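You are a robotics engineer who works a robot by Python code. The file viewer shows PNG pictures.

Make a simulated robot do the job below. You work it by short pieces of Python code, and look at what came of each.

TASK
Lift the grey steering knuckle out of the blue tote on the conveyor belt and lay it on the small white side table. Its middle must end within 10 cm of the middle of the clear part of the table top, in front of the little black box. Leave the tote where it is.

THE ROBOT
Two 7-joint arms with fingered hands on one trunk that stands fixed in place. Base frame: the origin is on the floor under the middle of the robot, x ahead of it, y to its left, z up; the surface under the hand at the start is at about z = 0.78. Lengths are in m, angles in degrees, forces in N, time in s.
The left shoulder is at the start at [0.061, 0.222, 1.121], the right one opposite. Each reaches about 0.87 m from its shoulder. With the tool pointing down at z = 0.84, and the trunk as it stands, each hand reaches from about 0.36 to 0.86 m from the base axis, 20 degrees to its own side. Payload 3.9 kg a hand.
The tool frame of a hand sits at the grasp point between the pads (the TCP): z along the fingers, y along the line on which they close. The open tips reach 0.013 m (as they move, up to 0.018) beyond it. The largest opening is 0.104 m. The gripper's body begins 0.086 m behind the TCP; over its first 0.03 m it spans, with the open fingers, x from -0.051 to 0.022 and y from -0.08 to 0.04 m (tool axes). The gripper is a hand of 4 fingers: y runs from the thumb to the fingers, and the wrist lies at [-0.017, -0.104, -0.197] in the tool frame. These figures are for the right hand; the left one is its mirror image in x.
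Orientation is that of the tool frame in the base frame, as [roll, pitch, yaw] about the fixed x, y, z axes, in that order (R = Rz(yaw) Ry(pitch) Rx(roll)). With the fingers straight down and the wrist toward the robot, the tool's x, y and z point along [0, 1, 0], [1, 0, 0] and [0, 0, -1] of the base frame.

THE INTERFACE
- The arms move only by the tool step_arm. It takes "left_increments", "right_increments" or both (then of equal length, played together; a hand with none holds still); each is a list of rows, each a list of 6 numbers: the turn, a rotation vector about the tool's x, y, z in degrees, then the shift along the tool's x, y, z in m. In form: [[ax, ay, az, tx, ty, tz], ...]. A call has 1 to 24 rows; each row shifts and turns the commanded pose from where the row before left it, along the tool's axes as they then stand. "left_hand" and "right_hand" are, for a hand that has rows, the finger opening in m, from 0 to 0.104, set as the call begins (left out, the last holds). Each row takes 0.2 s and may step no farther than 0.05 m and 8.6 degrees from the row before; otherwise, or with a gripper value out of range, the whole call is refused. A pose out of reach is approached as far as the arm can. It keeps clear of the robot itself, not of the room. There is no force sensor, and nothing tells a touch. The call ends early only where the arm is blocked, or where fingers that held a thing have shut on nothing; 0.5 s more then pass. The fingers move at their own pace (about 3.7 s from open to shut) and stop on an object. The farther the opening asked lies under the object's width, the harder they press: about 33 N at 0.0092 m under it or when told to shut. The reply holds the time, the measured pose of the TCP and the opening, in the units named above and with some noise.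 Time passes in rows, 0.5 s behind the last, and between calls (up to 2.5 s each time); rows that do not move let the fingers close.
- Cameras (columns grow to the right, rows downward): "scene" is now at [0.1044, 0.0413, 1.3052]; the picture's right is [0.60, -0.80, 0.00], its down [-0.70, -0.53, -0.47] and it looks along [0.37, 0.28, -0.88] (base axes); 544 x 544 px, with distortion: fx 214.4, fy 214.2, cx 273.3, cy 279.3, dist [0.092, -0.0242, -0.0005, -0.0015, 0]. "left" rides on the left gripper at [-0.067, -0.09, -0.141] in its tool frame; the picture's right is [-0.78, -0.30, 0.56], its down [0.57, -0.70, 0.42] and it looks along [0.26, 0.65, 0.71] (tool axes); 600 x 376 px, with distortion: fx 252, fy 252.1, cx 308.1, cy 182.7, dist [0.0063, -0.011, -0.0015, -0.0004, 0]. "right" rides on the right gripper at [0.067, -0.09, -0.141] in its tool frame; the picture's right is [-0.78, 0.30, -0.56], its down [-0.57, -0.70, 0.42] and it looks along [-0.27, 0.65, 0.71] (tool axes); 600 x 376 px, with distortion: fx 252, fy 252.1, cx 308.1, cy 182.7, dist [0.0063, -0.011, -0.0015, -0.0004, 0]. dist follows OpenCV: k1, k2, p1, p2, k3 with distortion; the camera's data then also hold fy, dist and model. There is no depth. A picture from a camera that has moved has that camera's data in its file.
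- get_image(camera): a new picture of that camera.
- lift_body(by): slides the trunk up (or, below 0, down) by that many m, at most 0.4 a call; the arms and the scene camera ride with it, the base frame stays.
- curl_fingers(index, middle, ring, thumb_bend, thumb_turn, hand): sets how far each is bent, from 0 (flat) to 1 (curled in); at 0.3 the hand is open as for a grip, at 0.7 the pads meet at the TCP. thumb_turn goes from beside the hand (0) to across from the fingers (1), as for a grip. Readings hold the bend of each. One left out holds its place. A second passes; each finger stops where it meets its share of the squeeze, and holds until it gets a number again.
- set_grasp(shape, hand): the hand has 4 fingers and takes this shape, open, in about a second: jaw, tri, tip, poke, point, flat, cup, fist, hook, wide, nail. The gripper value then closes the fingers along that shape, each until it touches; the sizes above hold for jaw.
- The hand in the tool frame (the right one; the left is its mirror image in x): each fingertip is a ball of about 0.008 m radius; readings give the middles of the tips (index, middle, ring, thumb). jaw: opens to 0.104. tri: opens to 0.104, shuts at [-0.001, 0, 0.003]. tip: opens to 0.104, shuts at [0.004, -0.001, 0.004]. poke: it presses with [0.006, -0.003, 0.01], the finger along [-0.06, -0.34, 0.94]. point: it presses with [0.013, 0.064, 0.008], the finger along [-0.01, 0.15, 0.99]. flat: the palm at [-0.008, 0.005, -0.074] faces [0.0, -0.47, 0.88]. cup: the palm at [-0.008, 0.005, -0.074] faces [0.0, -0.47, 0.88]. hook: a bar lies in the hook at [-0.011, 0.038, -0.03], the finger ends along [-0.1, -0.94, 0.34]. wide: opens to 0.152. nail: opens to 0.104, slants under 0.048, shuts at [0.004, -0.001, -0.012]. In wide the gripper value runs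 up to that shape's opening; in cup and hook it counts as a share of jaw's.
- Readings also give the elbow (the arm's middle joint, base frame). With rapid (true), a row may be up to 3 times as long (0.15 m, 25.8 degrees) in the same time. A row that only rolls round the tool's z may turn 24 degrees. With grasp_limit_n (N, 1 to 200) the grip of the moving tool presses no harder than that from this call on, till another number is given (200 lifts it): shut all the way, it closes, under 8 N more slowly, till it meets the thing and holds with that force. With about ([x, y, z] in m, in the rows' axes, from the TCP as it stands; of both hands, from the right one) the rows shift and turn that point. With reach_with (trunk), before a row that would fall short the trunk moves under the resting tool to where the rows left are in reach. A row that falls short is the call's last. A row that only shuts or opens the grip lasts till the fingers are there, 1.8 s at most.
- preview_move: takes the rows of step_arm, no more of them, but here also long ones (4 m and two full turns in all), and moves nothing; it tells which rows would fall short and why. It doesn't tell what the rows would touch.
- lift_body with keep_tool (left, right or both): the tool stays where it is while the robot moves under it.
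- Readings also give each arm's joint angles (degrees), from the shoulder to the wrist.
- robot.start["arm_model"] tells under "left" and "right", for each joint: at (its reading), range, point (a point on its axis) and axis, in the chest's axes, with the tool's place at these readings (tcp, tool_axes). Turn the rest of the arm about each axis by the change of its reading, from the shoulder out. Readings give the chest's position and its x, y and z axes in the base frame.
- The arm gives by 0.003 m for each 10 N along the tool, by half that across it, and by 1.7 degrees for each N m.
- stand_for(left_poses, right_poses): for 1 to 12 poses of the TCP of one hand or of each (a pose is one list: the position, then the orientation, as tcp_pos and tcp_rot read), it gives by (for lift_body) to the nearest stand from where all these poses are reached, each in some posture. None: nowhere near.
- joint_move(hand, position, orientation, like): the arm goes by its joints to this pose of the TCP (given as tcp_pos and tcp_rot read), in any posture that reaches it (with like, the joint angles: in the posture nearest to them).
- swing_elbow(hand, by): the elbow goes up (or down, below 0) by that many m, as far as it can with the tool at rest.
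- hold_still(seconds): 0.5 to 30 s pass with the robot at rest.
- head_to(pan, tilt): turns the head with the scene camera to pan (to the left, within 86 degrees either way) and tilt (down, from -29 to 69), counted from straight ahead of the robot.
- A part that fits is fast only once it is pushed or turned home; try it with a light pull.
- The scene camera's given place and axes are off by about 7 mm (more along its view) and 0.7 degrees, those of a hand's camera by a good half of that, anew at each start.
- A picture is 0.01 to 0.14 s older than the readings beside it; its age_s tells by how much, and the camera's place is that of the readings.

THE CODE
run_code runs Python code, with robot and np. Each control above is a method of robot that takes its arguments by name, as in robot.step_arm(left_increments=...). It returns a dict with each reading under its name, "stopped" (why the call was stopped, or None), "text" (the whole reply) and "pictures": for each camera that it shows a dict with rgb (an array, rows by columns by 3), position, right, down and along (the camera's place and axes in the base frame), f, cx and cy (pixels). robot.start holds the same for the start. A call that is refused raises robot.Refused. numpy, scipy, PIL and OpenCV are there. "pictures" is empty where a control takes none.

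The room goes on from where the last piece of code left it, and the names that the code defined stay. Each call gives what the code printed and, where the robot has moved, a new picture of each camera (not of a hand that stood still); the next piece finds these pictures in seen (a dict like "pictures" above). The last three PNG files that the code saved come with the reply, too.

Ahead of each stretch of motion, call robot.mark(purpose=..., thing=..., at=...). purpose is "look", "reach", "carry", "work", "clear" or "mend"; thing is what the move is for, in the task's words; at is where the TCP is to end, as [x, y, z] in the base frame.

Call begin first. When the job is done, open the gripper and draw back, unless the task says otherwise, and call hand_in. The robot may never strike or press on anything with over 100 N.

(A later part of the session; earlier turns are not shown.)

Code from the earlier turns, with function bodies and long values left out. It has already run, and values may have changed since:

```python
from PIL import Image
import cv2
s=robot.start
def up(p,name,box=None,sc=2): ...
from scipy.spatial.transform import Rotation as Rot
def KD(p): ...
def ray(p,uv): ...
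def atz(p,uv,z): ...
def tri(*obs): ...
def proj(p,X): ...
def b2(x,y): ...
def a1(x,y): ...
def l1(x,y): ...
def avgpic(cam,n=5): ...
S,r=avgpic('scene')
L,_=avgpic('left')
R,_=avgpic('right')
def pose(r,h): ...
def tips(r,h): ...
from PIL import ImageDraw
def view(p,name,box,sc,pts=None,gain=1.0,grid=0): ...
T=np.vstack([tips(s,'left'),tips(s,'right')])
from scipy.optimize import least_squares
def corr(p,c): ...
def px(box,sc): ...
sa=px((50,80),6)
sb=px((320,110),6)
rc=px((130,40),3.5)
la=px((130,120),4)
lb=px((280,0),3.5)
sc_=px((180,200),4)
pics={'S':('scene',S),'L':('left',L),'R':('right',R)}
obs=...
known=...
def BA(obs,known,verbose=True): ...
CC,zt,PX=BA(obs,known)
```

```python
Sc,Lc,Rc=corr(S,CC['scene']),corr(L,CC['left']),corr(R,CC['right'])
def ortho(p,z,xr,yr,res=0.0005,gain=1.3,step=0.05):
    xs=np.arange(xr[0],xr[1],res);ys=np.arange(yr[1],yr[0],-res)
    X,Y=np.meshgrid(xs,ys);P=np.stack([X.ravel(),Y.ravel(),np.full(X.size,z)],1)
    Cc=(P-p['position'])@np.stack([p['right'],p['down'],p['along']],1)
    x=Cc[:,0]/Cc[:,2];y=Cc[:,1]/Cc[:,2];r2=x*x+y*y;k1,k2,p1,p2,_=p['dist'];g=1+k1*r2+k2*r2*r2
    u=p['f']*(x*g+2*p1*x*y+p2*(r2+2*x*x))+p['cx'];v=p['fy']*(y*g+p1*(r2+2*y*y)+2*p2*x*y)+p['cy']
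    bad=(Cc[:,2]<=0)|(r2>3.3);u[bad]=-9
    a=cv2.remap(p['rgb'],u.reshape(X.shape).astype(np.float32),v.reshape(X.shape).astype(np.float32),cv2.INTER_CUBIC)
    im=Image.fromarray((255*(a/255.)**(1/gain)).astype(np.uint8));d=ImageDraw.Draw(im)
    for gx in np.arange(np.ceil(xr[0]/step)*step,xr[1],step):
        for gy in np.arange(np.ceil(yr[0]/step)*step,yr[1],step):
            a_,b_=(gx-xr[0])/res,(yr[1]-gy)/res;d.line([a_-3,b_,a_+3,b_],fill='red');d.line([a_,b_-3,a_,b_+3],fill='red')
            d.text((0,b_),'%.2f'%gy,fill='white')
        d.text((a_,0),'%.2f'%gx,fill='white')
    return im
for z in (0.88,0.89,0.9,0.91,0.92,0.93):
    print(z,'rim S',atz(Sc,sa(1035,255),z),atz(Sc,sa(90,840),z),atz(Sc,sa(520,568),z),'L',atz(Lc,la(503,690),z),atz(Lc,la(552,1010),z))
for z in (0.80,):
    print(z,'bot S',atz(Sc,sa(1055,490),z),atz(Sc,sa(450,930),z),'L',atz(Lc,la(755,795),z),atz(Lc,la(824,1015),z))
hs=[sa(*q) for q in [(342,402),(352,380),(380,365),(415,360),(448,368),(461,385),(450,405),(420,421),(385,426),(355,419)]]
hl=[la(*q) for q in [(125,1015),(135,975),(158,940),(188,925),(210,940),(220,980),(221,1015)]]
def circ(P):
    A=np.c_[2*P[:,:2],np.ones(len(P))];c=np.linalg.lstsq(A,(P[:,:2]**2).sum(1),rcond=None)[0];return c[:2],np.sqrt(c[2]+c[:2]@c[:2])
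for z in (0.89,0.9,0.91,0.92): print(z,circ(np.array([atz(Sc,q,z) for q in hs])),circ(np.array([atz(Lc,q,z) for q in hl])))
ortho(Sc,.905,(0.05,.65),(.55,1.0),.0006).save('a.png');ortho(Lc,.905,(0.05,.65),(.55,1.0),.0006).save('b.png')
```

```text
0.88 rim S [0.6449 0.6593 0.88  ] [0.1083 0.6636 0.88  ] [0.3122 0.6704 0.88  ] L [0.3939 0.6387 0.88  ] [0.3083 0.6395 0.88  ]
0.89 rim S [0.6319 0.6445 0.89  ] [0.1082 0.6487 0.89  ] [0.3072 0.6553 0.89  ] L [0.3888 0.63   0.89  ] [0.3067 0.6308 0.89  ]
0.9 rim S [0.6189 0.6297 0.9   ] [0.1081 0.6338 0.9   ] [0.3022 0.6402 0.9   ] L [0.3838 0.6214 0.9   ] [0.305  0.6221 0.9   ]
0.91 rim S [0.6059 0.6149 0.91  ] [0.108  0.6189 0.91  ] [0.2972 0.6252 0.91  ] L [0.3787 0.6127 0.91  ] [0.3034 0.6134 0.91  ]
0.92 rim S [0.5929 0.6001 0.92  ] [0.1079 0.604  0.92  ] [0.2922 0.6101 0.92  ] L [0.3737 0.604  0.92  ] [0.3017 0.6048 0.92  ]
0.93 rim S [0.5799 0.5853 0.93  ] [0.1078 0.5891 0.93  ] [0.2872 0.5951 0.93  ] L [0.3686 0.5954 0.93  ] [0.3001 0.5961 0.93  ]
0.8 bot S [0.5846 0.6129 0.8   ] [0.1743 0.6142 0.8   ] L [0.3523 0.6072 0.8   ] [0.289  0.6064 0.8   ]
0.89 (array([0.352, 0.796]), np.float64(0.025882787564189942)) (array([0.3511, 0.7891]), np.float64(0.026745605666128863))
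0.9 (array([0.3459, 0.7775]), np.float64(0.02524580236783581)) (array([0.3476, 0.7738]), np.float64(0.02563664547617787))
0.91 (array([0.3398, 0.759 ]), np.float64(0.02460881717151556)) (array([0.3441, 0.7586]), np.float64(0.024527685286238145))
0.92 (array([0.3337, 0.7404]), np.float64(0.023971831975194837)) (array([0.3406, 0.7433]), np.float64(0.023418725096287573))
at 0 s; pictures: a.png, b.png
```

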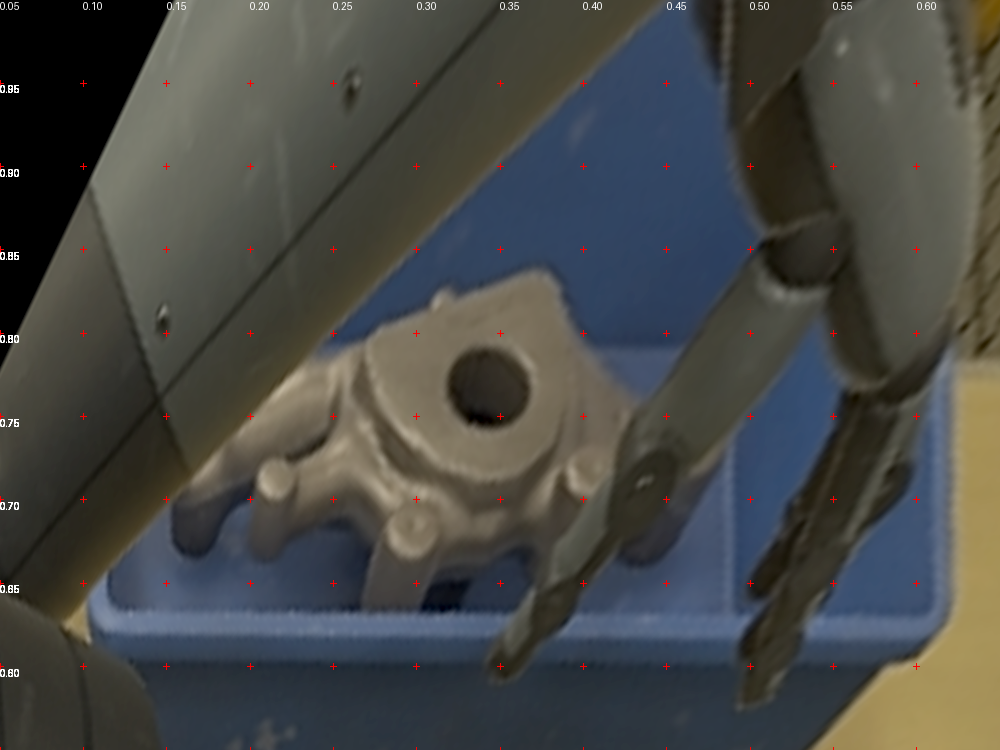

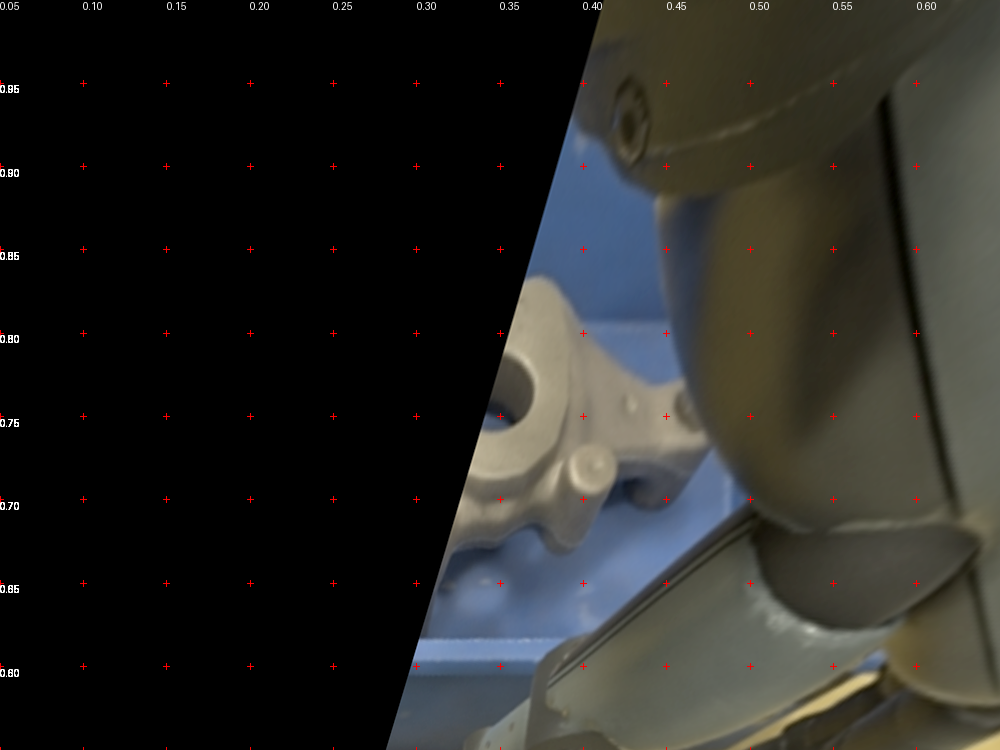

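```python
for q in [(460,305),(543,348),(475,270),(543,200),(543,500),(543,400)]: print(q,atz(Sc,q,0.0),atz(Sc,q,0.15),atz(Sc,q,1.0))
for q in [(390,320),(440,335),(520,375),(350,370)]: print('R',q,atz(Rc,q,0.0),atz(Rc,q,0.15))
def RM(rpy): return Rot.from_euler('xyz',rpy,degrees=True).as_matrix()
def rows_from(p0,M0,poses):
    rows=[];p,M=p0,M0
    for p1,M1 in poses:
        rows.append(list(np.degrees(Rot.from_matrix(M.T@M1).as_rotvec()))+list(M.T@(p1-p)));p,M=p1,M1
    return [[float(v) for v in r] for r in rows]
def bez(pts,t):
    pts=[np.array(q,float) for q in pts]
    while len(pts)>1: pts=[a+(b-a)*t for a,b in zip(pts,pts[1:])]
    return pts[0]
def ease(n,k=3):
    w=np.array([min(1,(i+1)/(k+1),(n-i)/(k+1)) for i in range(n)]);return np.cumsum(w)/w.sum()
def path(p0,M0,pts,M1,n,k=2):
    rv=Rot.from_matrix(M0.T@M1).as_rotvec()
    tt=np.linspace(0,1,200);B=np.array([bez([p0]+list(pts),t) for t in tt]);sl=np.r_[0,np.cumsum(np.linalg.norm(np.diff(B,axis=0),axis=1))]
    return [(bez([p0]+list(pts),np.interp(t*sl[-1],sl,tt) if sl[-1]>1e-6 else t),M0@Rot.from_rotvec(rv*t).as_matrix()) for t in ease(n,k)]
p0,M0=pose(s,'left')
rows=rows_from(p0,M0,path(p0,M0,[[.36,.58,1.04],[.347,.775,1.02]],RM([180,0,202]),18))
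print(robot.preview_move(left_increments=rows)['text'])
print(robot.stand_for(left_poses=[[.34,.79,.88,180,0,202],[.34,.79,1.08,180,0,202],[.54,.07,.86,180,0,100],[.54,.07,1.05,180,0,100]])['text'])
```

```text
(460, 305) [ 1.1919 -0.578   0.    ] [ 1.066  -0.5061  0.15  ] [ 0.3525 -0.0987  1.    ]
(543, 348) [ 1.1947 -0.9936  0.    ] [ 1.0685 -0.8736  0.15  ] [ 0.3532 -0.1938  1.    ]
(475, 270) [ 1.5028 -0.5801  0.    ] [ 1.3409 -0.5079  0.15  ] [ 0.4236 -0.0992  1.    ]
(543, 200) [ 2.4467 -0.8048  0.    ] [ 2.1756 -0.7066  0.15  ] [ 0.6394 -0.1506  1.    ]
(543, 500) [ 0.4893 -1.0992  0.    ] [ 0.4447 -0.967   0.15  ] [ 0.1919 -0.2179  1.    ]
(543, 400) [ 0.9099 -1.0332  0.    ] [ 0.8166 -0.9086  0.15  ] [ 0.2881 -0.2028  1.    ]
R (390, 320) [ 1.0768 -1.1964  0.    ] [ 1.0059 -1.0331  0.15  ]
R (440, 335) [ 1.1739 -1.6895  0.    ] [ 1.0906 -1.4636  0.15  ]
R (520, 375) [ 1.254  -2.7708  0.    ] [ 1.1605 -2.4077  0.15  ]
R (350, 370) [ 0.7378 -0.9455  0.    ] [ 0.7098 -0.8139  0.15  ]
every row is in reach
left fingertips at the last pose, as now bent (base frame): [[0.337, 0.834, 1.017], [0.315, 0.827, 1.016], [0.293, 0.818, 1.02], [0.37, 0.72, 1.019]]
by: 0.1
at 0 s; pictures: scene
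```

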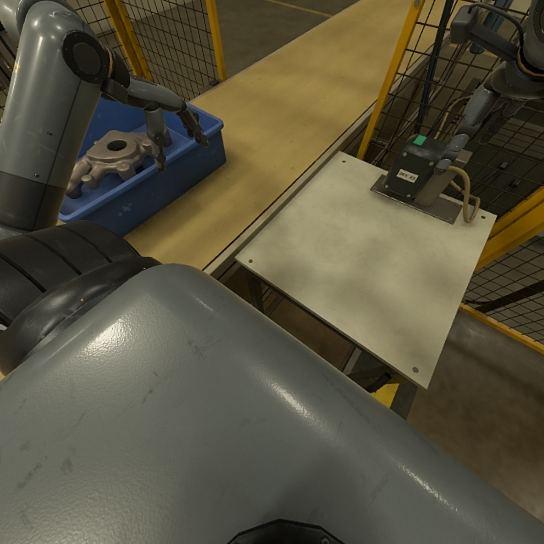

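```python
for q in [[.34,.79,.88,180,0,202],[.34,.79,1.02,180,0,202],[.34,.79,1.05,180,0,202],[.34,.79,1.08,180,0,202],[.54,.07,.86,180,0,100],[.54,.07,1.0,180,0,100],[.54,.07,1.05,180,0,100],[.54,.07,.86,180,0,80],[.54,.07,1.0,180,0,80],[.54,.07,1.0,180,0,60],[.52,.45,1.04,180,0,140]]:
    print(q,robot.stand_for(left_poses=[q])['text'])
AM=s['arm_model']
def fk(h,q):
    m=AM[h];M=np.eye(3);t=np.zeros(3);pts=[]
    for a,p,q0,qq in zip(m['axis'],m['point'],m['at'],q):
        a=np.array(a);p=np.array(p);pts.append(M@p+t)
        Rj=Rot.from_rotvec(a/np.linalg.norm(a)*np.radians(qq-q0)).as_matrix()
        t=M@(p-Rj@p)+t;M=M@Rj
    return M@np.array(m['tcp'])+t,M@np.array(m['tool_axes']).T,np.array(pts)
def ik(h,p,M,q0,ch=np.array([0,0,1.12])):
    rg=np.array(AM[h]['range']);q0=np.clip(q0,rg[:,0]+.1,rg[:,1]-.1)
    def f(q):
        a,B,_=fk(h,q);return np.r_[(a+ch-p)*1000,np.degrees(Rot.from_matrix(M.T@B).as_rotvec())*3,(q-q0)*.03]
    o=least_squares(f,q0,bounds=(rg[:,0],rg[:,1]));return o.x,np.linalg.norm(o.fun[:6])
for dz in (0,.1):
  q=np.array(s['left_joint angles']);pp,MM=p0,M0
  for tgt,yaw in [([.347,.775,1.02],202),([.347,.775,.88],202),([.347,.775,1.04],202),([.52,.45,1.04],140),([.54,.07,.96],90),([.54,.07,.86],90)]:
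    for pp,MM in path(pp,MM,[tgt],RM([180,0,yaw]),6,0): q,e=ik('left',pp,MM,q,np.array([0,0,1.12+dz]))
    print(dz,tgt,q.round(0),round(e,1),fk('left',q)[2][3]+[0,0,1.12+dz])
```

```text
[0.34, 0.79, 0.88, 180, 0, 202] by: 0.0
[0.34, 0.79, 1.02, 180, 0, 202] by: 0.1
[0.34, 0.79, 1.05, 180, 0, 202] by: 0.1
[0.34, 0.79, 1.08, 180, 0, 202] by: 0.1
[0.54, 0.07, 0.86, 180, 0, 100] by: 0.0
[0.54, 0.07, 1.0, 180, 0, 100] by: 0.0
[0.54, 0.07, 1.05, 180, 0, 100] by: 0.1
[0.54, 0.07, 0.86, 180, 0, 80] by: 0.0
[0.54, 0.07, 1.0, 180, 0, 80] by: 0.0
[0.54, 0.07, 1.0, 180, 0, 60] by: 0.0
[0.52, 0.45, 1.04, 180, 0, 140] by: 0.0
0 [0.347, 0.775, 1.02] [  -4.   81.   23.   79.   39. -107.   84.] 0.0 [0.0871 0.511  1.0862]
0 [0.347, 0.775, 0.88] [ -9.  70.  16.  80.  33. -96.  92.] 0.0 [0.0697 0.4986 1.0283]
0 [0.347, 0.775, 1.04] [  -3.   83.   23.   78.   40. -108.   83.] 0.0 [0.0912 0.5118 1.0966]
0 [0.52, 0.45, 1.04] [  19.   79.    0.  119.   52. -105.   75.] 0.0 [0.1489 0.5011 1.0798]
0 [0.54, 0.07, 0.96] [ 51.  46. -46. 126.  38. -99.  71.] 0.0 [0.3027 0.3814 1.0196]
0 [0.54, 0.07, 0.86] [ 42.  46. -55. 123.  26. -88.  73.] 0.0 [0.2748 0.3893 0.9846]
0.1 [0.347, 0.775, 1.02] [   2.   62.   25.   79.   17. -104.   79.] 0.0 [0.1026 0.4835 1.0953]
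0.1 [0.347, 0.775, 0.88] [ -1.  53.  18.  71.  13. -89.  86.] 0.0 [0.0954 0.4588 1.0522]
0.1 [0.347, 0.775, 1.04] [   3.   63.   26.   79.   18. -105.   78.] 0.0 [0.1059 0.4868 1.1033]
0.1 [0.52, 0.45, 1.04] [  11.   54.    1.  119.   26. -105.   65.] 0.0 [0.1461 0.4553 1.0616]
0.1 [0.54, 0.07, 0.96] [ 32.  33. -44. 120.  16. -94.  60.] 0.0 [0.2476 0.348  1.0211]
0.1 [0.54, 0.07, 0.86] [ 25.  33. -51. 112.   8. -80.  63.] 0.0 [0.216  0.3516 1.0008]
at 0 s; pictures: scene
```

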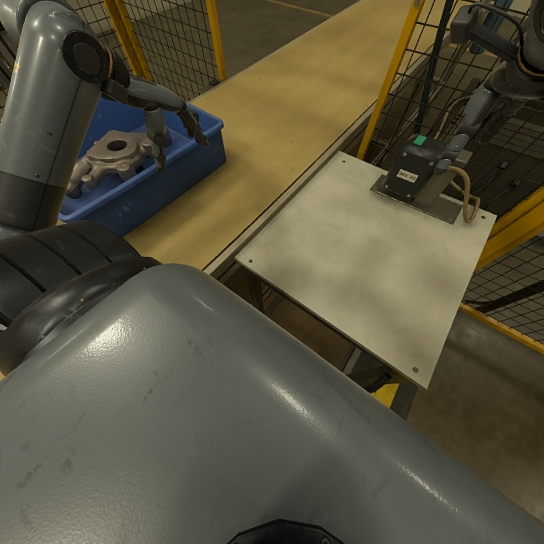

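```python
robot.mark(purpose="reach",thing="grey steering knuckle",at=[0.36,0.488,1.088])
r=robot.lift_body(by=0.1);print(r['text'])
S1,_=avgpic('scene');L1,_=avgpic('left');R1,_=avgpic('right')
view(S1,'a.png',(50,90,250,250),5.5,None,1.3,20)
view(L1,'b.png',(130,200,390,376),4,None,1.3,20)
```

```text
clock: 1.8
left_tcp_pos: [0.3602, 0.4882, 1.0878]
left_tcp_rot: [180.0, 0.0, 90.0]
left_finger_gap: 0.1037
left_shape: jaw
left_bend: [0.3, 0.3, 0.3, 0.3, 0.98]
left_fingertips: [[-0.0118, 0.0596, 0.003], [0.0108, 0.0603, 0.0042], [0.0353, 0.0603, -0.0005], [-0.0003, -0.0605, 0.0009]]
left_joint angles: [-26.8, 51.5, 53.3, 135.8, 74.0, -91.0, 7.3]
left_elbow: [-0.0246, 0.4564, 1.0744]
right_tcp_pos: [0.5996, 0.0216, 1.1447]
right_tcp_rot: [-180.0, 0.0, 90.0]
right_finger_gap: 0.1039
right_shape: jaw
right_bend: [0.3, 0.3, 0.3, 0.3, 0.98]
right_fingertips: [[0.0121, 0.0589, 0.0028], [-0.0107, 0.0601, 0.0038], [-0.0346, 0.0606, -0.0001], [-0.0003, -0.0598, 0.0009]]
right_joint angles: [89.3, 41.5, -58.5, 85.3, -117.3, 87.7, -120.6]
right_elbow: [0.3643, -0.3058, 1.278]
trunk travel left (down, up): [-0.672, 0.268]
chest position: [-0.0002, 0.0008, 1.2173]
chest axes: [[1.0, 0.0, -0.0004], [0.0, 1.0, -0.0003], [0.0004, 0.0003, 1.0]]
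head pan, tilt: [37.2, 62.0]
at 2 s; pictures: scene, right, left, a.png, b.png
```

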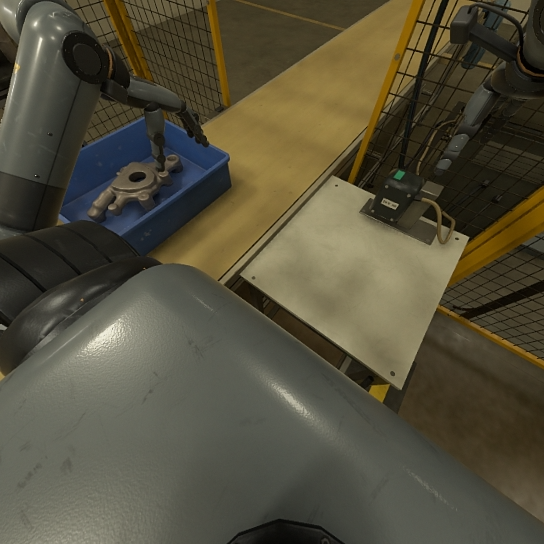

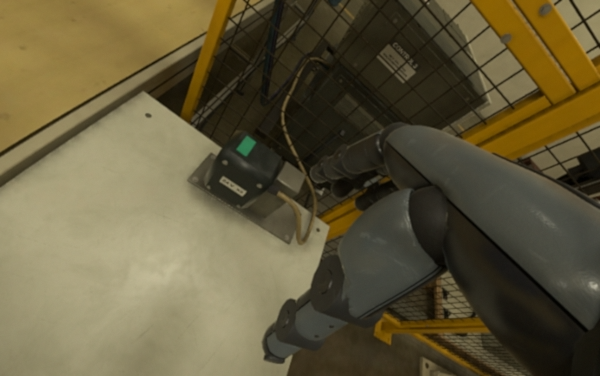

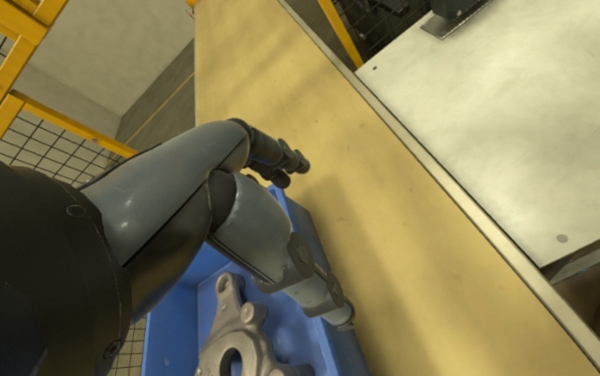

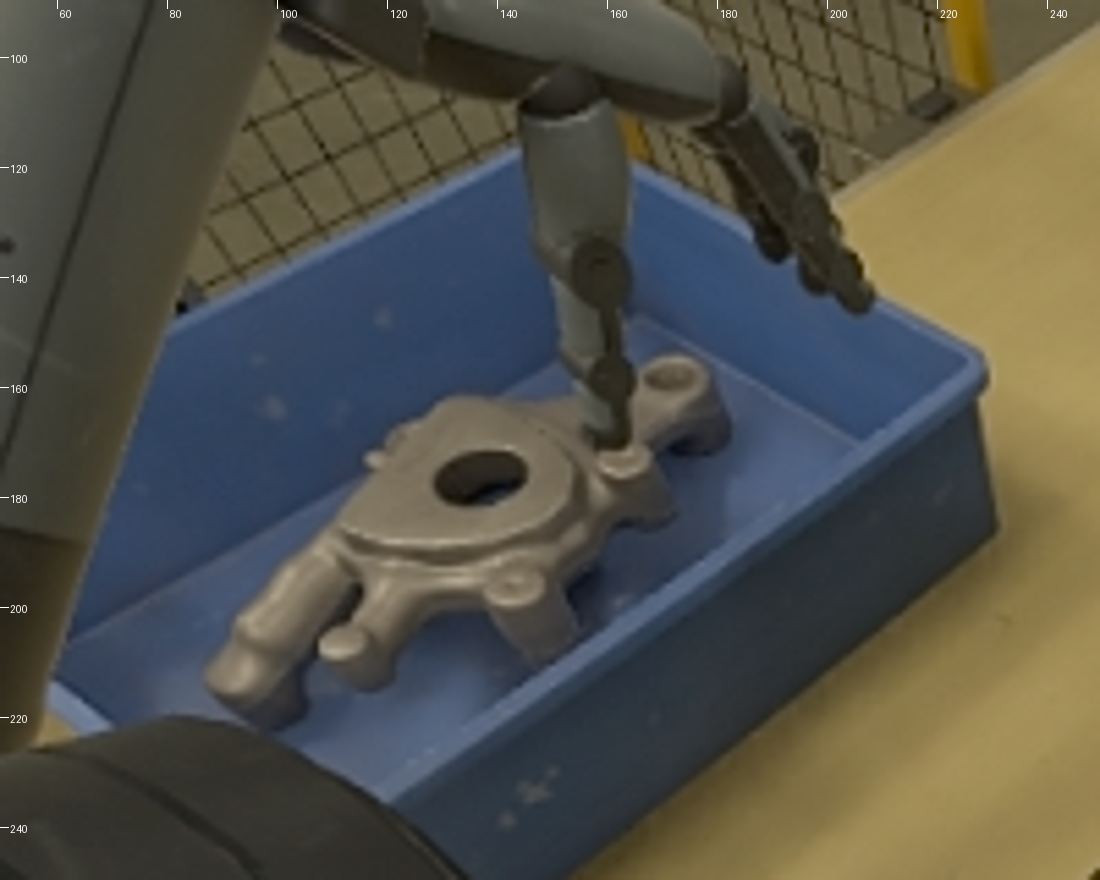

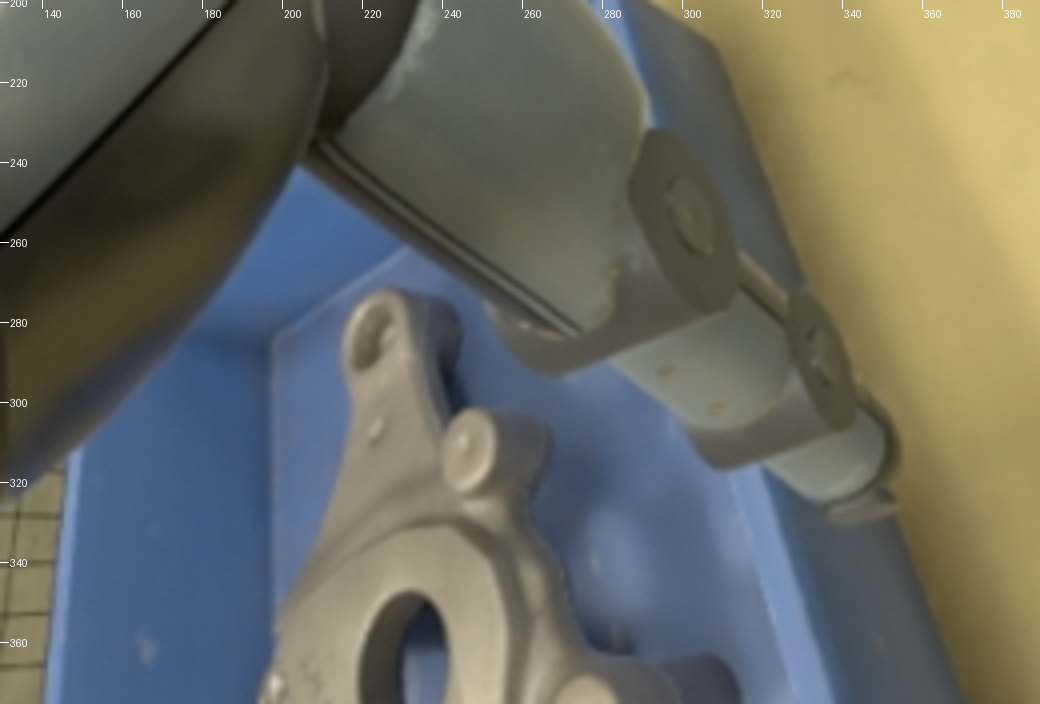

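```python
S1c,L1c,R1c=corr(S1,CC['scene']),corr(L1,CC['left']),corr(R1,CC['right'])
s1=px((50,90),5.5);l1=px((130,200),4)
print('boss',tri((Sc,sa(582,380)),(Lc,la(268,757)),(S1c,s1(623,460)),(L1c,l1(468,448))))
print('pip',tri((Lc,la(194,738)),(L1c,l1(375,431))))
print('eye',tri((S1c,s1(668,378)),(L1c,l1(372,337))))
print('boss2',tri((Sc,sa(439,522)),(S1c,s1(515,586))))
print('boss3',tri((Sc,sa(219,588)),(S1c,s1(344,641))))
print('nip',tri((Sc,sa(272,376)),(S1c,s1(374,459))))
hs1=[s1(*q) for q in [(434,484),(443,466),(465,454),(495,449),(519,455),(529,470),(520,488),(497,501),(468,506),(444,500)]]
hl1=[l1(*q) for q in [(359,680),(366,640),(385,605),(412,589),(435,602),(447,640),(450,680)]]
for z in (0.88,0.89,0.9,0.91): print(z,*[np.r_[circ(np.array([atz(p,q,z) for q in h]))] for p,h in ((Sc,hs),(Lc,hl),(S1c,hs1),(L1c,hl1))])
print('floor corner',tri((S1c,s1(636,316)),(L1c,l1(273,343))))
print('far rim',atz(S1c,s1(350,235),.92),atz(L1c,l1(62,580),.92))
ortho(S1c,.897,(0.1,.55),(.6,.9),.0004).save('a.png');ortho(L1c,.897,(0.1,.55),(.6,.9),.0004).save('b.png')
```

```text
boss (array([0.4157, 0.7439, 0.8881]), [0.0019, 0.0018, 0.0018, 0.002])
pip (array([0.4668, 0.8386, 0.851 ]), [0.0004, 0.0004])
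eye (array([0.5079, 0.8247, 0.8606]), [0.001, 0.001])
boss2 (array([0.3075, 0.7159, 0.8841]), [0.0001, 0.0001])
boss3 (array([0.2242, 0.7624, 0.8762]), [0.0004, 0.0004])
nip (array([0.3278, 0.873 , 0.8786]), [0.0001, 0.0001])
0.88 [0.3581 0.8145 0.0265] [0.3546 0.8043 0.0279] [0.3572 0.81   0.0263] [0.355  0.8007 0.0266]
0.89 [0.352  0.796  0.0259] [0.3511 0.7891 0.0267] [0.3523 0.7952 0.0258] [0.3525 0.7899 0.0258]
0.9 [0.3459 0.7775 0.0252] [0.3476 0.7738 0.0256] [0.3474 0.7803 0.0253] [0.3499 0.7791 0.025 ]
0.91 [0.3398 0.759  0.0246] [0.3441 0.7586 0.0245] [0.3424 0.7654 0.0248] [0.3474 0.7683 0.0243]
floor corner (array([0.5725, 0.9566, 0.8192]), [0.0007, 0.0007])
far rim [0.431  0.9915 0.92  ] [0.4518 0.9842 0.92  ]
at 2 s; pictures: a.png, b.png
```

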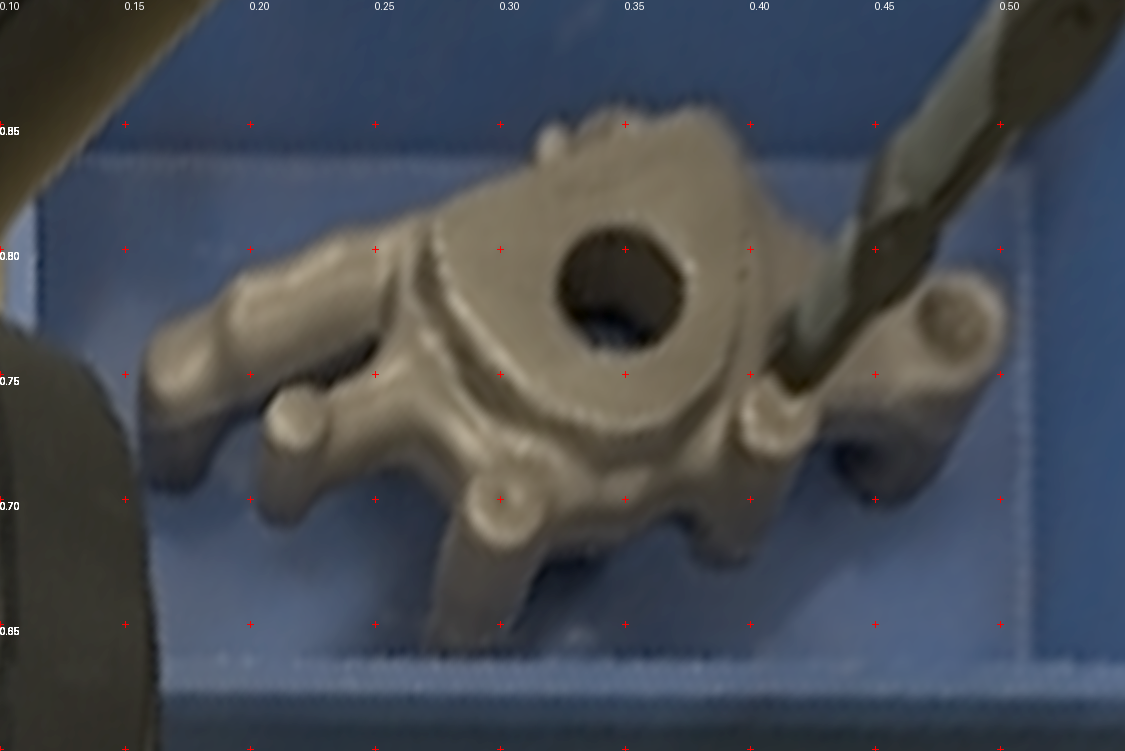

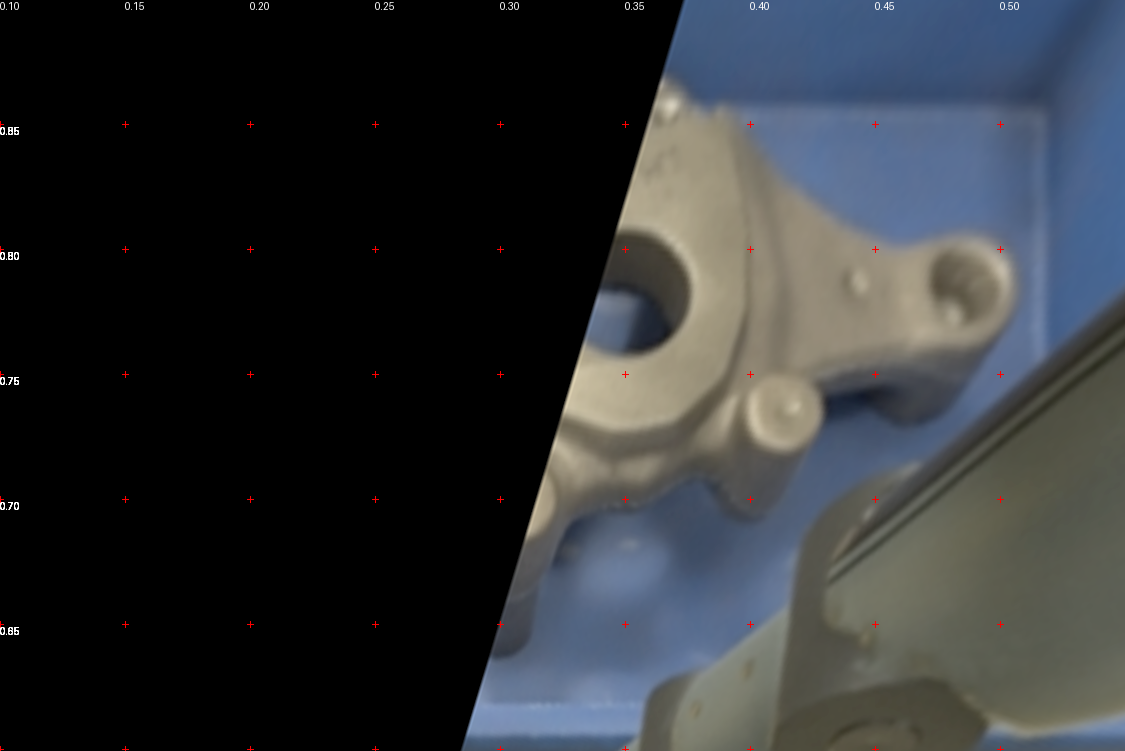

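```python
pr,Mr=pose(r,'right');pl,Ml=pose(r,'left')
rr=rows_from(pr,Mr,path(pr,Mr,[[.55,-.30,1.13]],RM([180,0,80]),11))
rl=rows_from(pl,Ml,path(pl,Ml,[[.35,.70,1.09],[.345,.79,1.03]],RM([180,0,195]),16))
a=robot.preview_move(right_increments=rr)['text'];b=robot.preview_move(left_increments=rl)['text'];print(a,b)
if a.startswith('every') and b.startswith('every'):
    robot.mark(purpose="clear",thing="small white side table",at=[.55,-.30,1.13])
    r=robot.step_arm(right_increments=rr);print(r['stopped'])
    robot.mark(purpose="reach",thing="grey steering knuckle",at=[.345,.79,1.03])
    r=robot.step_arm(left_increments=rl);print(r['text'])
    S2,_=avgpic('scene');L2,_=avgpic('left')
    view(L2,'a.png',(200,80,560,376),3,None,1.2,20)
```

```text
every row is in reach
right fingertips at the last pose, as now bent (base frame): [[0.61, -0.298, 1.128], [0.607, -0.321, 1.127], [0.603, -0.344, 1.131], [0.491, -0.289, 1.13]] every row is in reach
left fingertips at the last pose, as now bent (base frame): [[0.341, 0.849, 1.027], [0.319, 0.844, 1.026], [0.296, 0.838, 1.03], [0.36, 0.731, 1.029]]
None
clock: 8.0
left_tcp_pos: [0.3442, 0.7894, 1.0315]
left_tcp_rot: [-179.8, -0.1, -165.0]
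left_finger_gap: 0.1039
left_shape: jaw
left_bend: [0.3, 0.3, 0.3, 0.3, 0.98]
left_fingertips: [[-0.0118, 0.0596, 0.003], [0.0108, 0.0603, 0.0042], [0.0353, 0.0603, -0.0005], [-0.0003, -0.0605, 0.0009]]
left_joint angles: [-7.7, 71.0, 23.9, 80.0, 31.3, -96.6, 79.2]
left_elbow: [0.0735, 0.5006, 1.1355]
right_tcp_pos: [0.5493, -0.2996, 1.1331]
right_tcp_rot: [179.9, -0.2, 80.0]
right_finger_gap: 0.1039
right_shape: jaw
right_bend: [0.3, 0.3, 0.3, 0.3, 0.98]
right_fingertips: [[0.0121, 0.0589, 0.0028], [-0.0107, 0.0601, 0.0038], [-0.0346, 0.0606, -0.0001], [-0.0003, -0.0598, 0.0009]]
right_joint angles: [63.8, 97.0, -48.5, 108.1, -98.2, 69.7, -137.3]
right_elbow: [0.1618, -0.4906, 1.2966]
left joints allow a turn about the tool's z of: [120.0, -60.0]
trunk travel left (down, up): [-0.672, 0.268]
chest position: [-0.0001, 0.0007, 1.2196]
chest axes: [[1.0, 0.0, 0.0001], [0.0, 1.0, 0.0], [-0.0001, 0.0, 1.0]]
head pan, tilt: [37.2, 62.0]
at 8 s; pictures: scene, right, left, a.png
```

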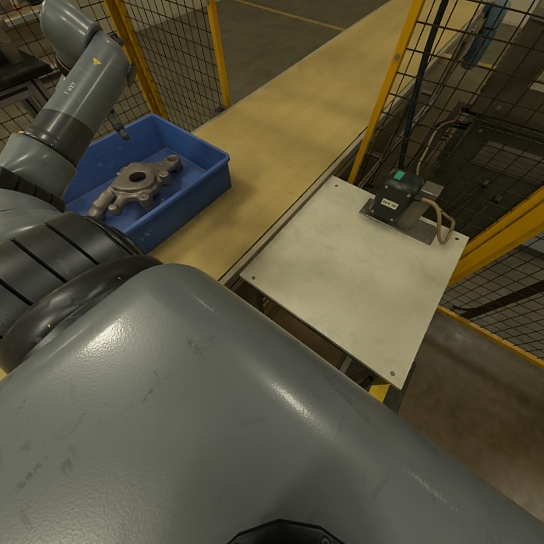

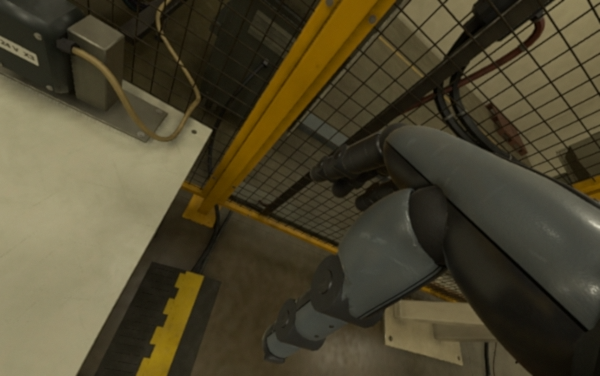

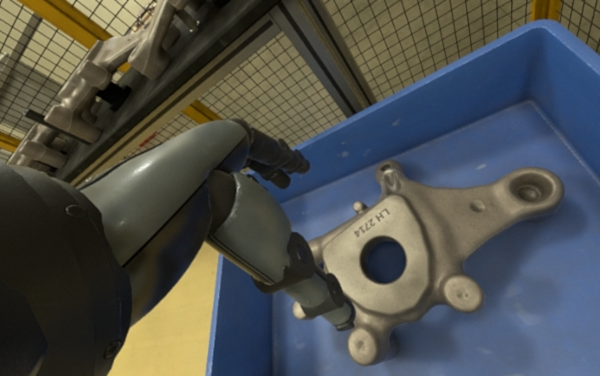

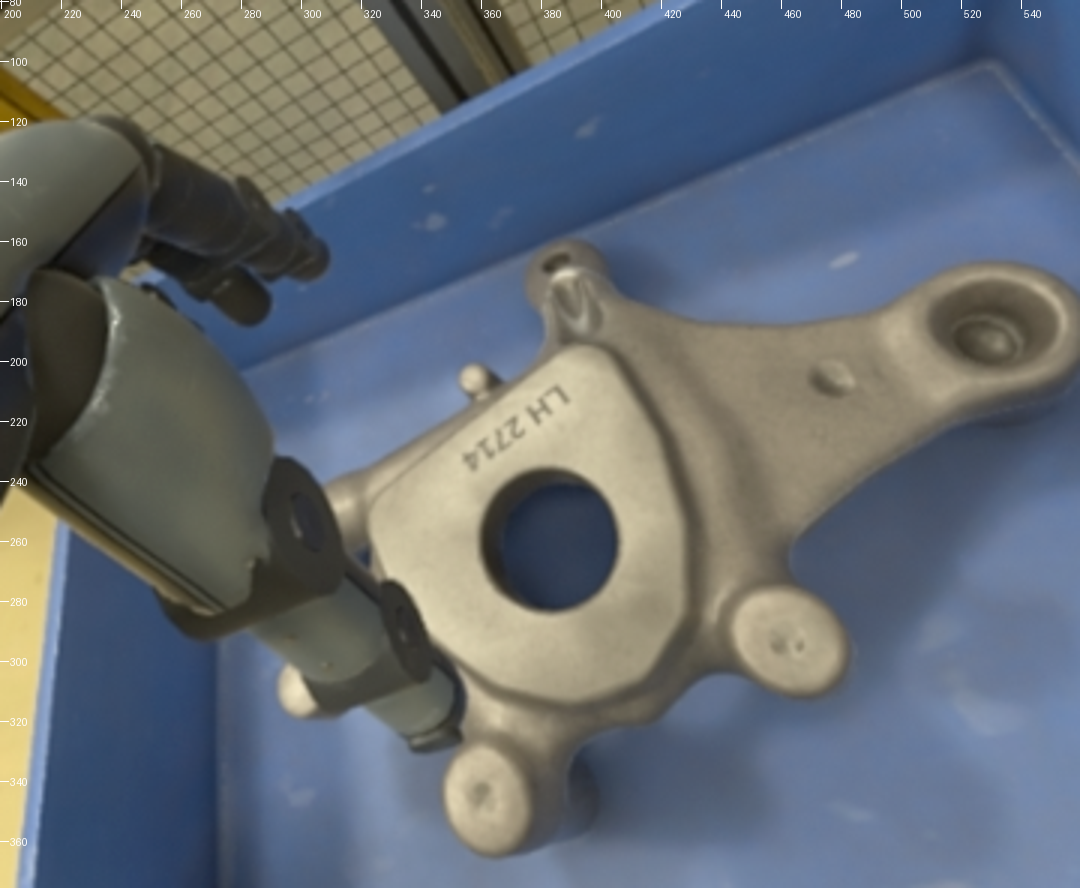

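```python
l2=px((200,80),3)
pics.update({'S1':('scene',S1),'L1':('left',L1),'L2':('left',L2),'S2':('scene',S2),'R1':('right',R1)})
obs['boss'].update({'S1':s1(623,460),'L1':l1(468,448),'L2':l2(790,640)})
obs['boss2']={'S':sa(439,522),'S1':s1(515,586),'L2':l2(486,798)}
obs['pip']={'L':la(194,738),'L1':l1(375,431),'L2':l2(832,379)}
obs['eye']={'S1':s1(668,378),'L1':l1(372,337),'L2':l2(996,322)}
obs['nip']={'S':sa(272,376),'S1':s1(374,459),'L2':l2(475,379)}
obs['fc']={'S1':s1(636,316),'L1':l1(273,343),'L2':l2(993,63)}
obs['w1']={'S':sa(295,214),'S1':s1(384,317),'L1':l1(146,648),'L2':l2(586,128)}
obs['w2']={'S1':s1(273,407),'L2':l2(431,221)}
obs['tFLh'].update({'L1':(374.5,68),'R1':(148.3,115.3)});obs['tNLh'].update({'L1':(562,238.5)})
hl2=[l2(*q) for q in [(480,540),(492,495),(520,473),(552,466),(590,480),(612,508),(620,542),(610,580),(585,603),(550,611),(515,600),(490,575)]]
L2c=corr(L2,CC['left'])
obs['bore']={}
for k,p,h in (('S',Sc,hs),('L',Lc,hl),('S1',S1c,hs1),('L1',L1c,hl1),('L2',L2c,hl2)):
    c,_=circ(np.array([atz(p,q,.89) for q in h]));obs['bore'][k]=tuple(proj(p,np.r_[c,.89])[0])
CC,zt,PX=BA(obs,known)
Sc,Lc,S1c,L1c,S2c,L2c=[corr(p,CC[c]) for p,c in ((S,'scene'),(L,'left'),(S1,'scene'),(L1,'left'),(S2,'scene'),(L2,'left'))]
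ortho(L2c,PX['bore'][2],(0.2,.55),(.67,.93),.0003,1.1,.02).save('a.png')
view(S2,'b.png',(70,100,200,230),8,tips(r,'left'),1.4,20)
```

```text
tFLh [0.8617 0.2926 0.7806] [-0.2  0.1  0.3  0.2  0.1 -0.2  0.1 -0.7 -0.8 -0.5]
tFL [0.9065 0.3376 0.7809] [-0.2 -0.3  0.3  0.2  0.   0.6]
tNLh [0.3266 0.2915 0.7808] [-0.   0.3 -0.3  0.3  0.3 -0.4]
tNL [0.3082 0.336  0.7807] [-0.5  0.1  0.  -0.2]
tFRh [ 0.8621 -0.1691  0.7808] [-0.2  0.2  0.2 -0.1]
tFR [ 0.8931 -0.1987  0.7808] [ 0.1 -0.  -0.1  0. ]
p1 [0.7822 0.1501 0.783 ] [-0.1 -0.1  0.1  0. ]
p2 [ 0.7843 -0.1087  0.7828] [ 0.1  0.  -0.1 -0. ]
s1 [0.7747 0.1078 0.9189] [ 0.1  0.  -0.  -0. ]
s2 [0.7753 0.0388 0.9187] [ 0.  0. -0. -0.]
s3 [0.7724 0.108  0.8219] [ 0.  0. -0. -0.]
s4 [0.7744 0.0396 0.8204] [-0.1 -0.   0.1  0. ]
g [0.8147 0.096  0.9385] [-0.1 -0.   0.   0. ]
boss [0.417  0.7478 0.8862] [ 0.5 -0.5 -0.1 -0.2  0.4  0.1  0.2  0.3 -0.2 -0.1]
spot1 [0.3385 0.4285 0.8022] [-0.1  0.1 -0.  -0.1]
spot2 [0.522  0.5494 0.8001] [-0.1  0.1 -0.  -0.1]
boss2 [0.3065 0.7141 0.8848] [-0.  -0.1 -0.1  0.1  0.1  0. ]
pip [0.462  0.8346 0.8574] [-0.2  0.2  0.2  0.4  0.4  0. ]
eye [0.5165 0.8409 0.8492] [ 0.4 -0.1 -0.  -0.2 -0.2 -0. ]
nip [0.3302 0.876  0.8758] [ 0.9 -0.   0.6 -0.1 -0.8 -0.3]
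fc [0.5799 0.9726 0.81  ] [ 0.  -0.2  0.2 -0.2 -0.1 -0. ]
w1 [0.4151 0.979  0.8817] [-0.4 -0.1 -0.4 -0.1  0.   0.3  0.6  0.2]
w2 [0.3229 0.9796 0.8671] [-0.4 -0.1  0.2  0.1]
bore [0.3509 0.7951 0.8894] [ 0.   0.3 -0.  -0.3 -0.2  0.2 -0.4  0.4  0.2  0.1]
S [-0.8  0.7] S [-0.7  0.6] S [-0.1  1. ] S [ 1.6 -1.5] S [ 1.2 -0.2] L [0.5 0.6] L [1.7 0.6] L [-1.6 -1.7] R [ 0.1 -1.1] R [-1.9 -0.3] R [-1.4  1. ] R [ 3.6 -9.8] 
 [[-0.3048  0.2383  0.1694]
 [-0.7455 -0.0176 -0.3286]
 [ 0.0732 -0.0109  0.1643]] [[-0.0018  0.0052  0.0098]
 [-0.0007 -0.0003 -0.006 ]
 [-0.0007 -0.0061  0.0069]] zt 0.780778241263777 0.002920256230553992
at 8 s; pictures: a.png, b.png
```

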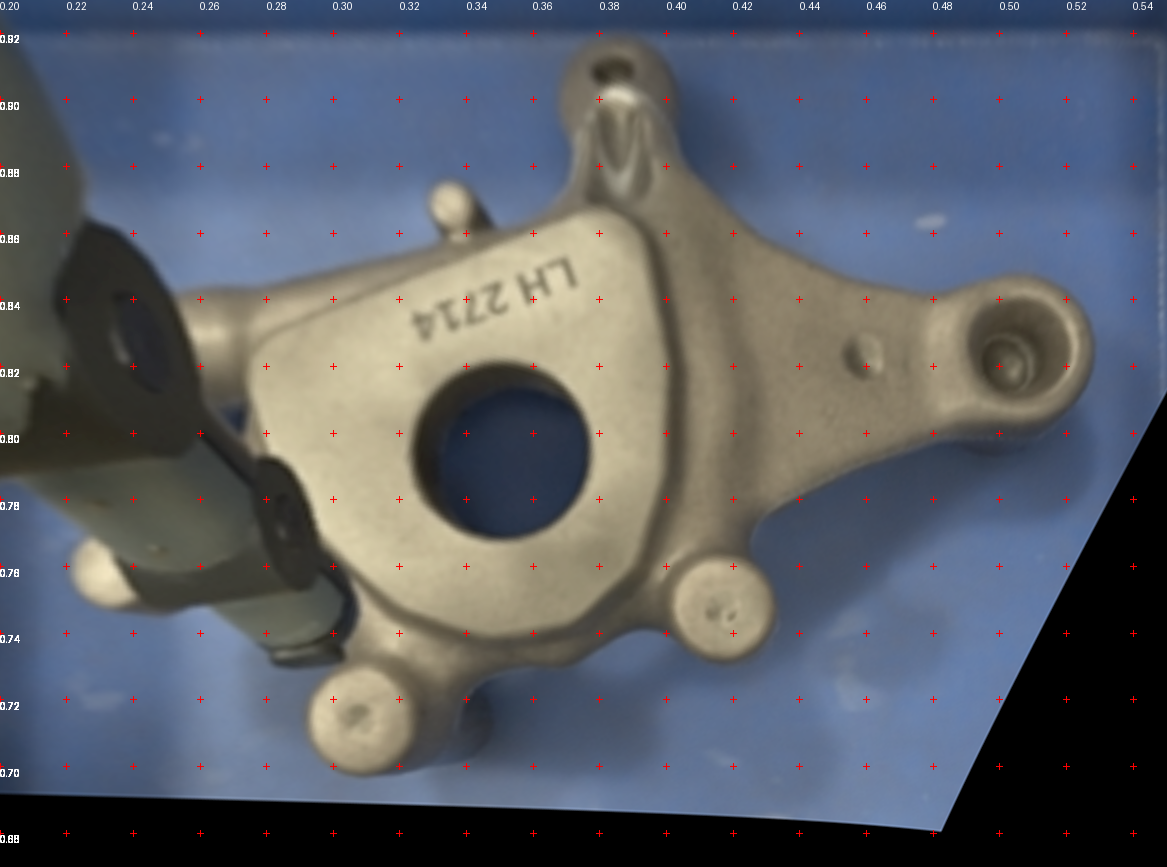

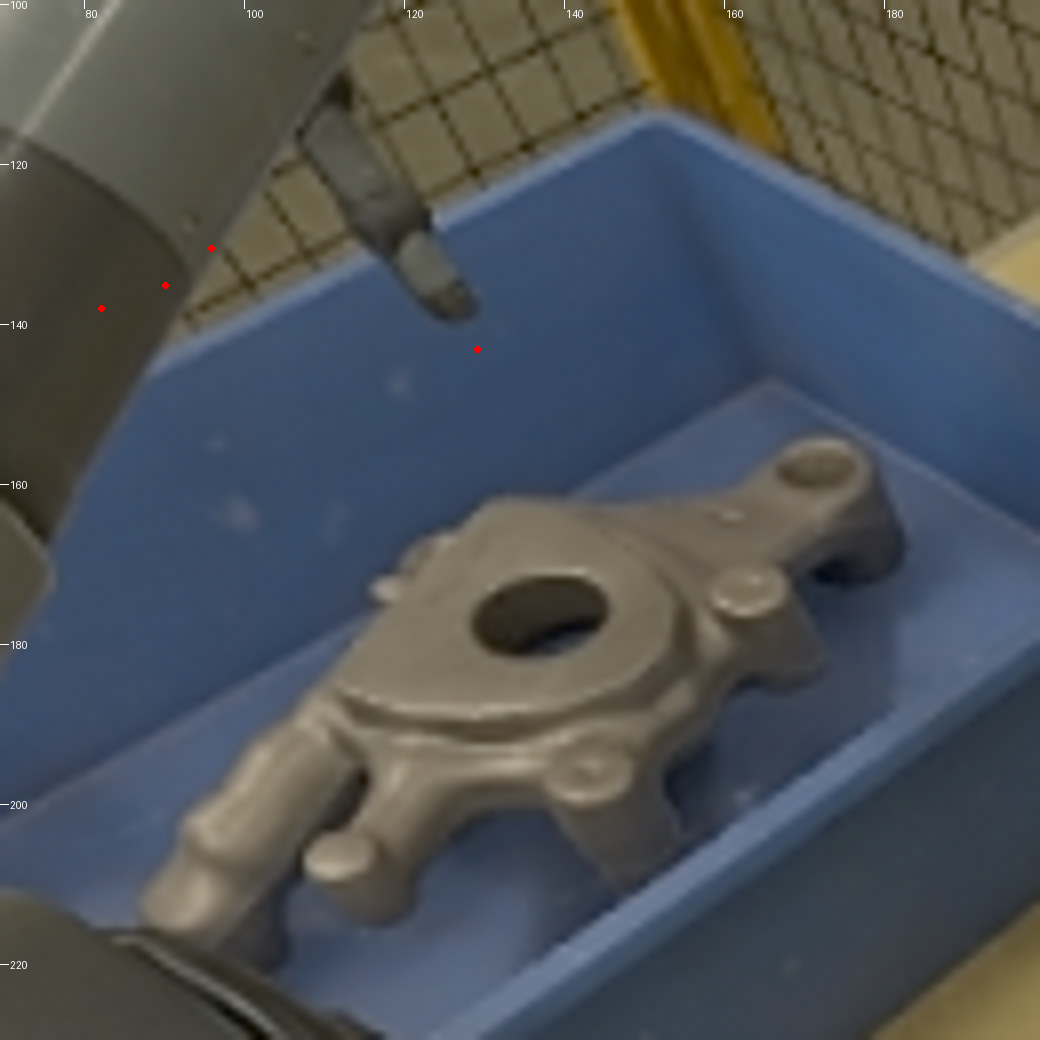

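```python
bore=PX['bore'].copy();phi=np.radians(104.5);u=np.array([np.cos(phi),np.sin(phi),0])
Mg=RM([180,0,194.5])@Rot.from_rotvec([np.radians(-10),0,0]).as_matrix()
print('tool z',Mg[:,2],'tool y',Mg[:,1])
pg=bore+u*0.055;pg[2]=0.859
ph=pg.copy();ph[2]=0.922
pl,Ml=pose(r,'left')
rl=rows_from(pl,Ml,path(pl,Ml,[ph+[0,0,.06],ph],Mg,9))
a=robot.preview_move(left_increments=rl)['text'];print(a)
assert Mg[:,2]@u>0 and a.startswith('every')
robot.mark(purpose="reach",thing="grey steering knuckle",at=[float(v) for v in pg])
r=robot.step_arm(left_increments=rl,left_hand=0.096);print(r['text'])
print(tips(r,'left'))
S3,_=avgpic('scene');L3,_=avgpic('left');S3c,L3c=corr(S3,CC['scene']),corr(L3,CC['left'])
ring=np.array([bore+.0265*np.array([np.cos(t),np.sin(t),0]) for t in np.linspace(0,2*np.pi,12,endpoint=False)]+[PX['nip'],PX['boss'],PX['boss2']])
view(L3c,'a.png',(200,100,520,376),3.4,np.vstack([ring,tips(r,'left')]),1.2,20)
view(S3c,'b.png',(70,100,200,230),8,np.vstack([ring,tips(r,'left')]),1.4,20)
```

```text
tool z [-0.0435  0.1681 -0.9848] tool y [-0.2466  0.9534  0.1736]
every row is in reach
left fingertips at the last pose, as now bent (base frame): [[0.335, 0.908, 0.928], [0.313, 0.904, 0.927], [0.289, 0.897, 0.931], [0.353, 0.792, 0.909]]
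clock: 10.3
left_tcp_pos: [0.3382, 0.8476, 0.92]
left_tcp_rot: [169.8, 0.0, -165.4]
left_finger_gap: 0.0936
left_shape: jaw
left_bend: [0.34, 0.33, 0.33, 0.35, 0.98]
left_fingertips: [[-0.0128, 0.0528, 0.0052], [0.0104, 0.056, 0.0036], [0.0336, 0.0561, 0.0005], [-0.0003, -0.0578, 0.0018]]
left_joint angles: [-3.7, 66.3, 7.1, 64.0, 19.6, -75.3, 86.4]
left_elbow: [0.0851, 0.4891, 1.1056]
right_tcp_pos: [0.5495, -0.2996, 1.133]
right_tcp_rot: [-180.0, -0.2, 80.0]
right_finger_gap: 0.1039
right_shape: jaw
right_bend: [0.3, 0.3, 0.3, 0.3, 0.98]
right_fingertips: [[0.0121, 0.0589, 0.0028], [-0.0107, 0.0601, 0.0038], [-0.0346, 0.0606, -0.0001], [-0.0003, -0.0598, 0.0009]]
right_joint angles: [63.7, 97.0, -48.6, 108.1, -98.2, 69.7, -137.3]
right_elbow: [0.1618, -0.4906, 1.2966]
left joints allow a turn about the tool's z of: [100.0, -40.0]
trunk travel left (down, up): [-0.672, 0.268]
chest position: [0.0012, 0.0007, 1.2188]
chest axes: [[1.0, 0.0, -0.0001], [0.0, 1.0, 0.0], [0.0001, 0.0, 1.0]]
head pan, tilt: [37.2, 62.0]
[[0.3373 0.902  0.9242]
 [0.3141 0.8989 0.9264]
 [0.2917 0.8926 0.9294]
 [0.3527 0.7929 0.908 ]]
at 10 s; pictures: scene, left, a.png, b.png
```

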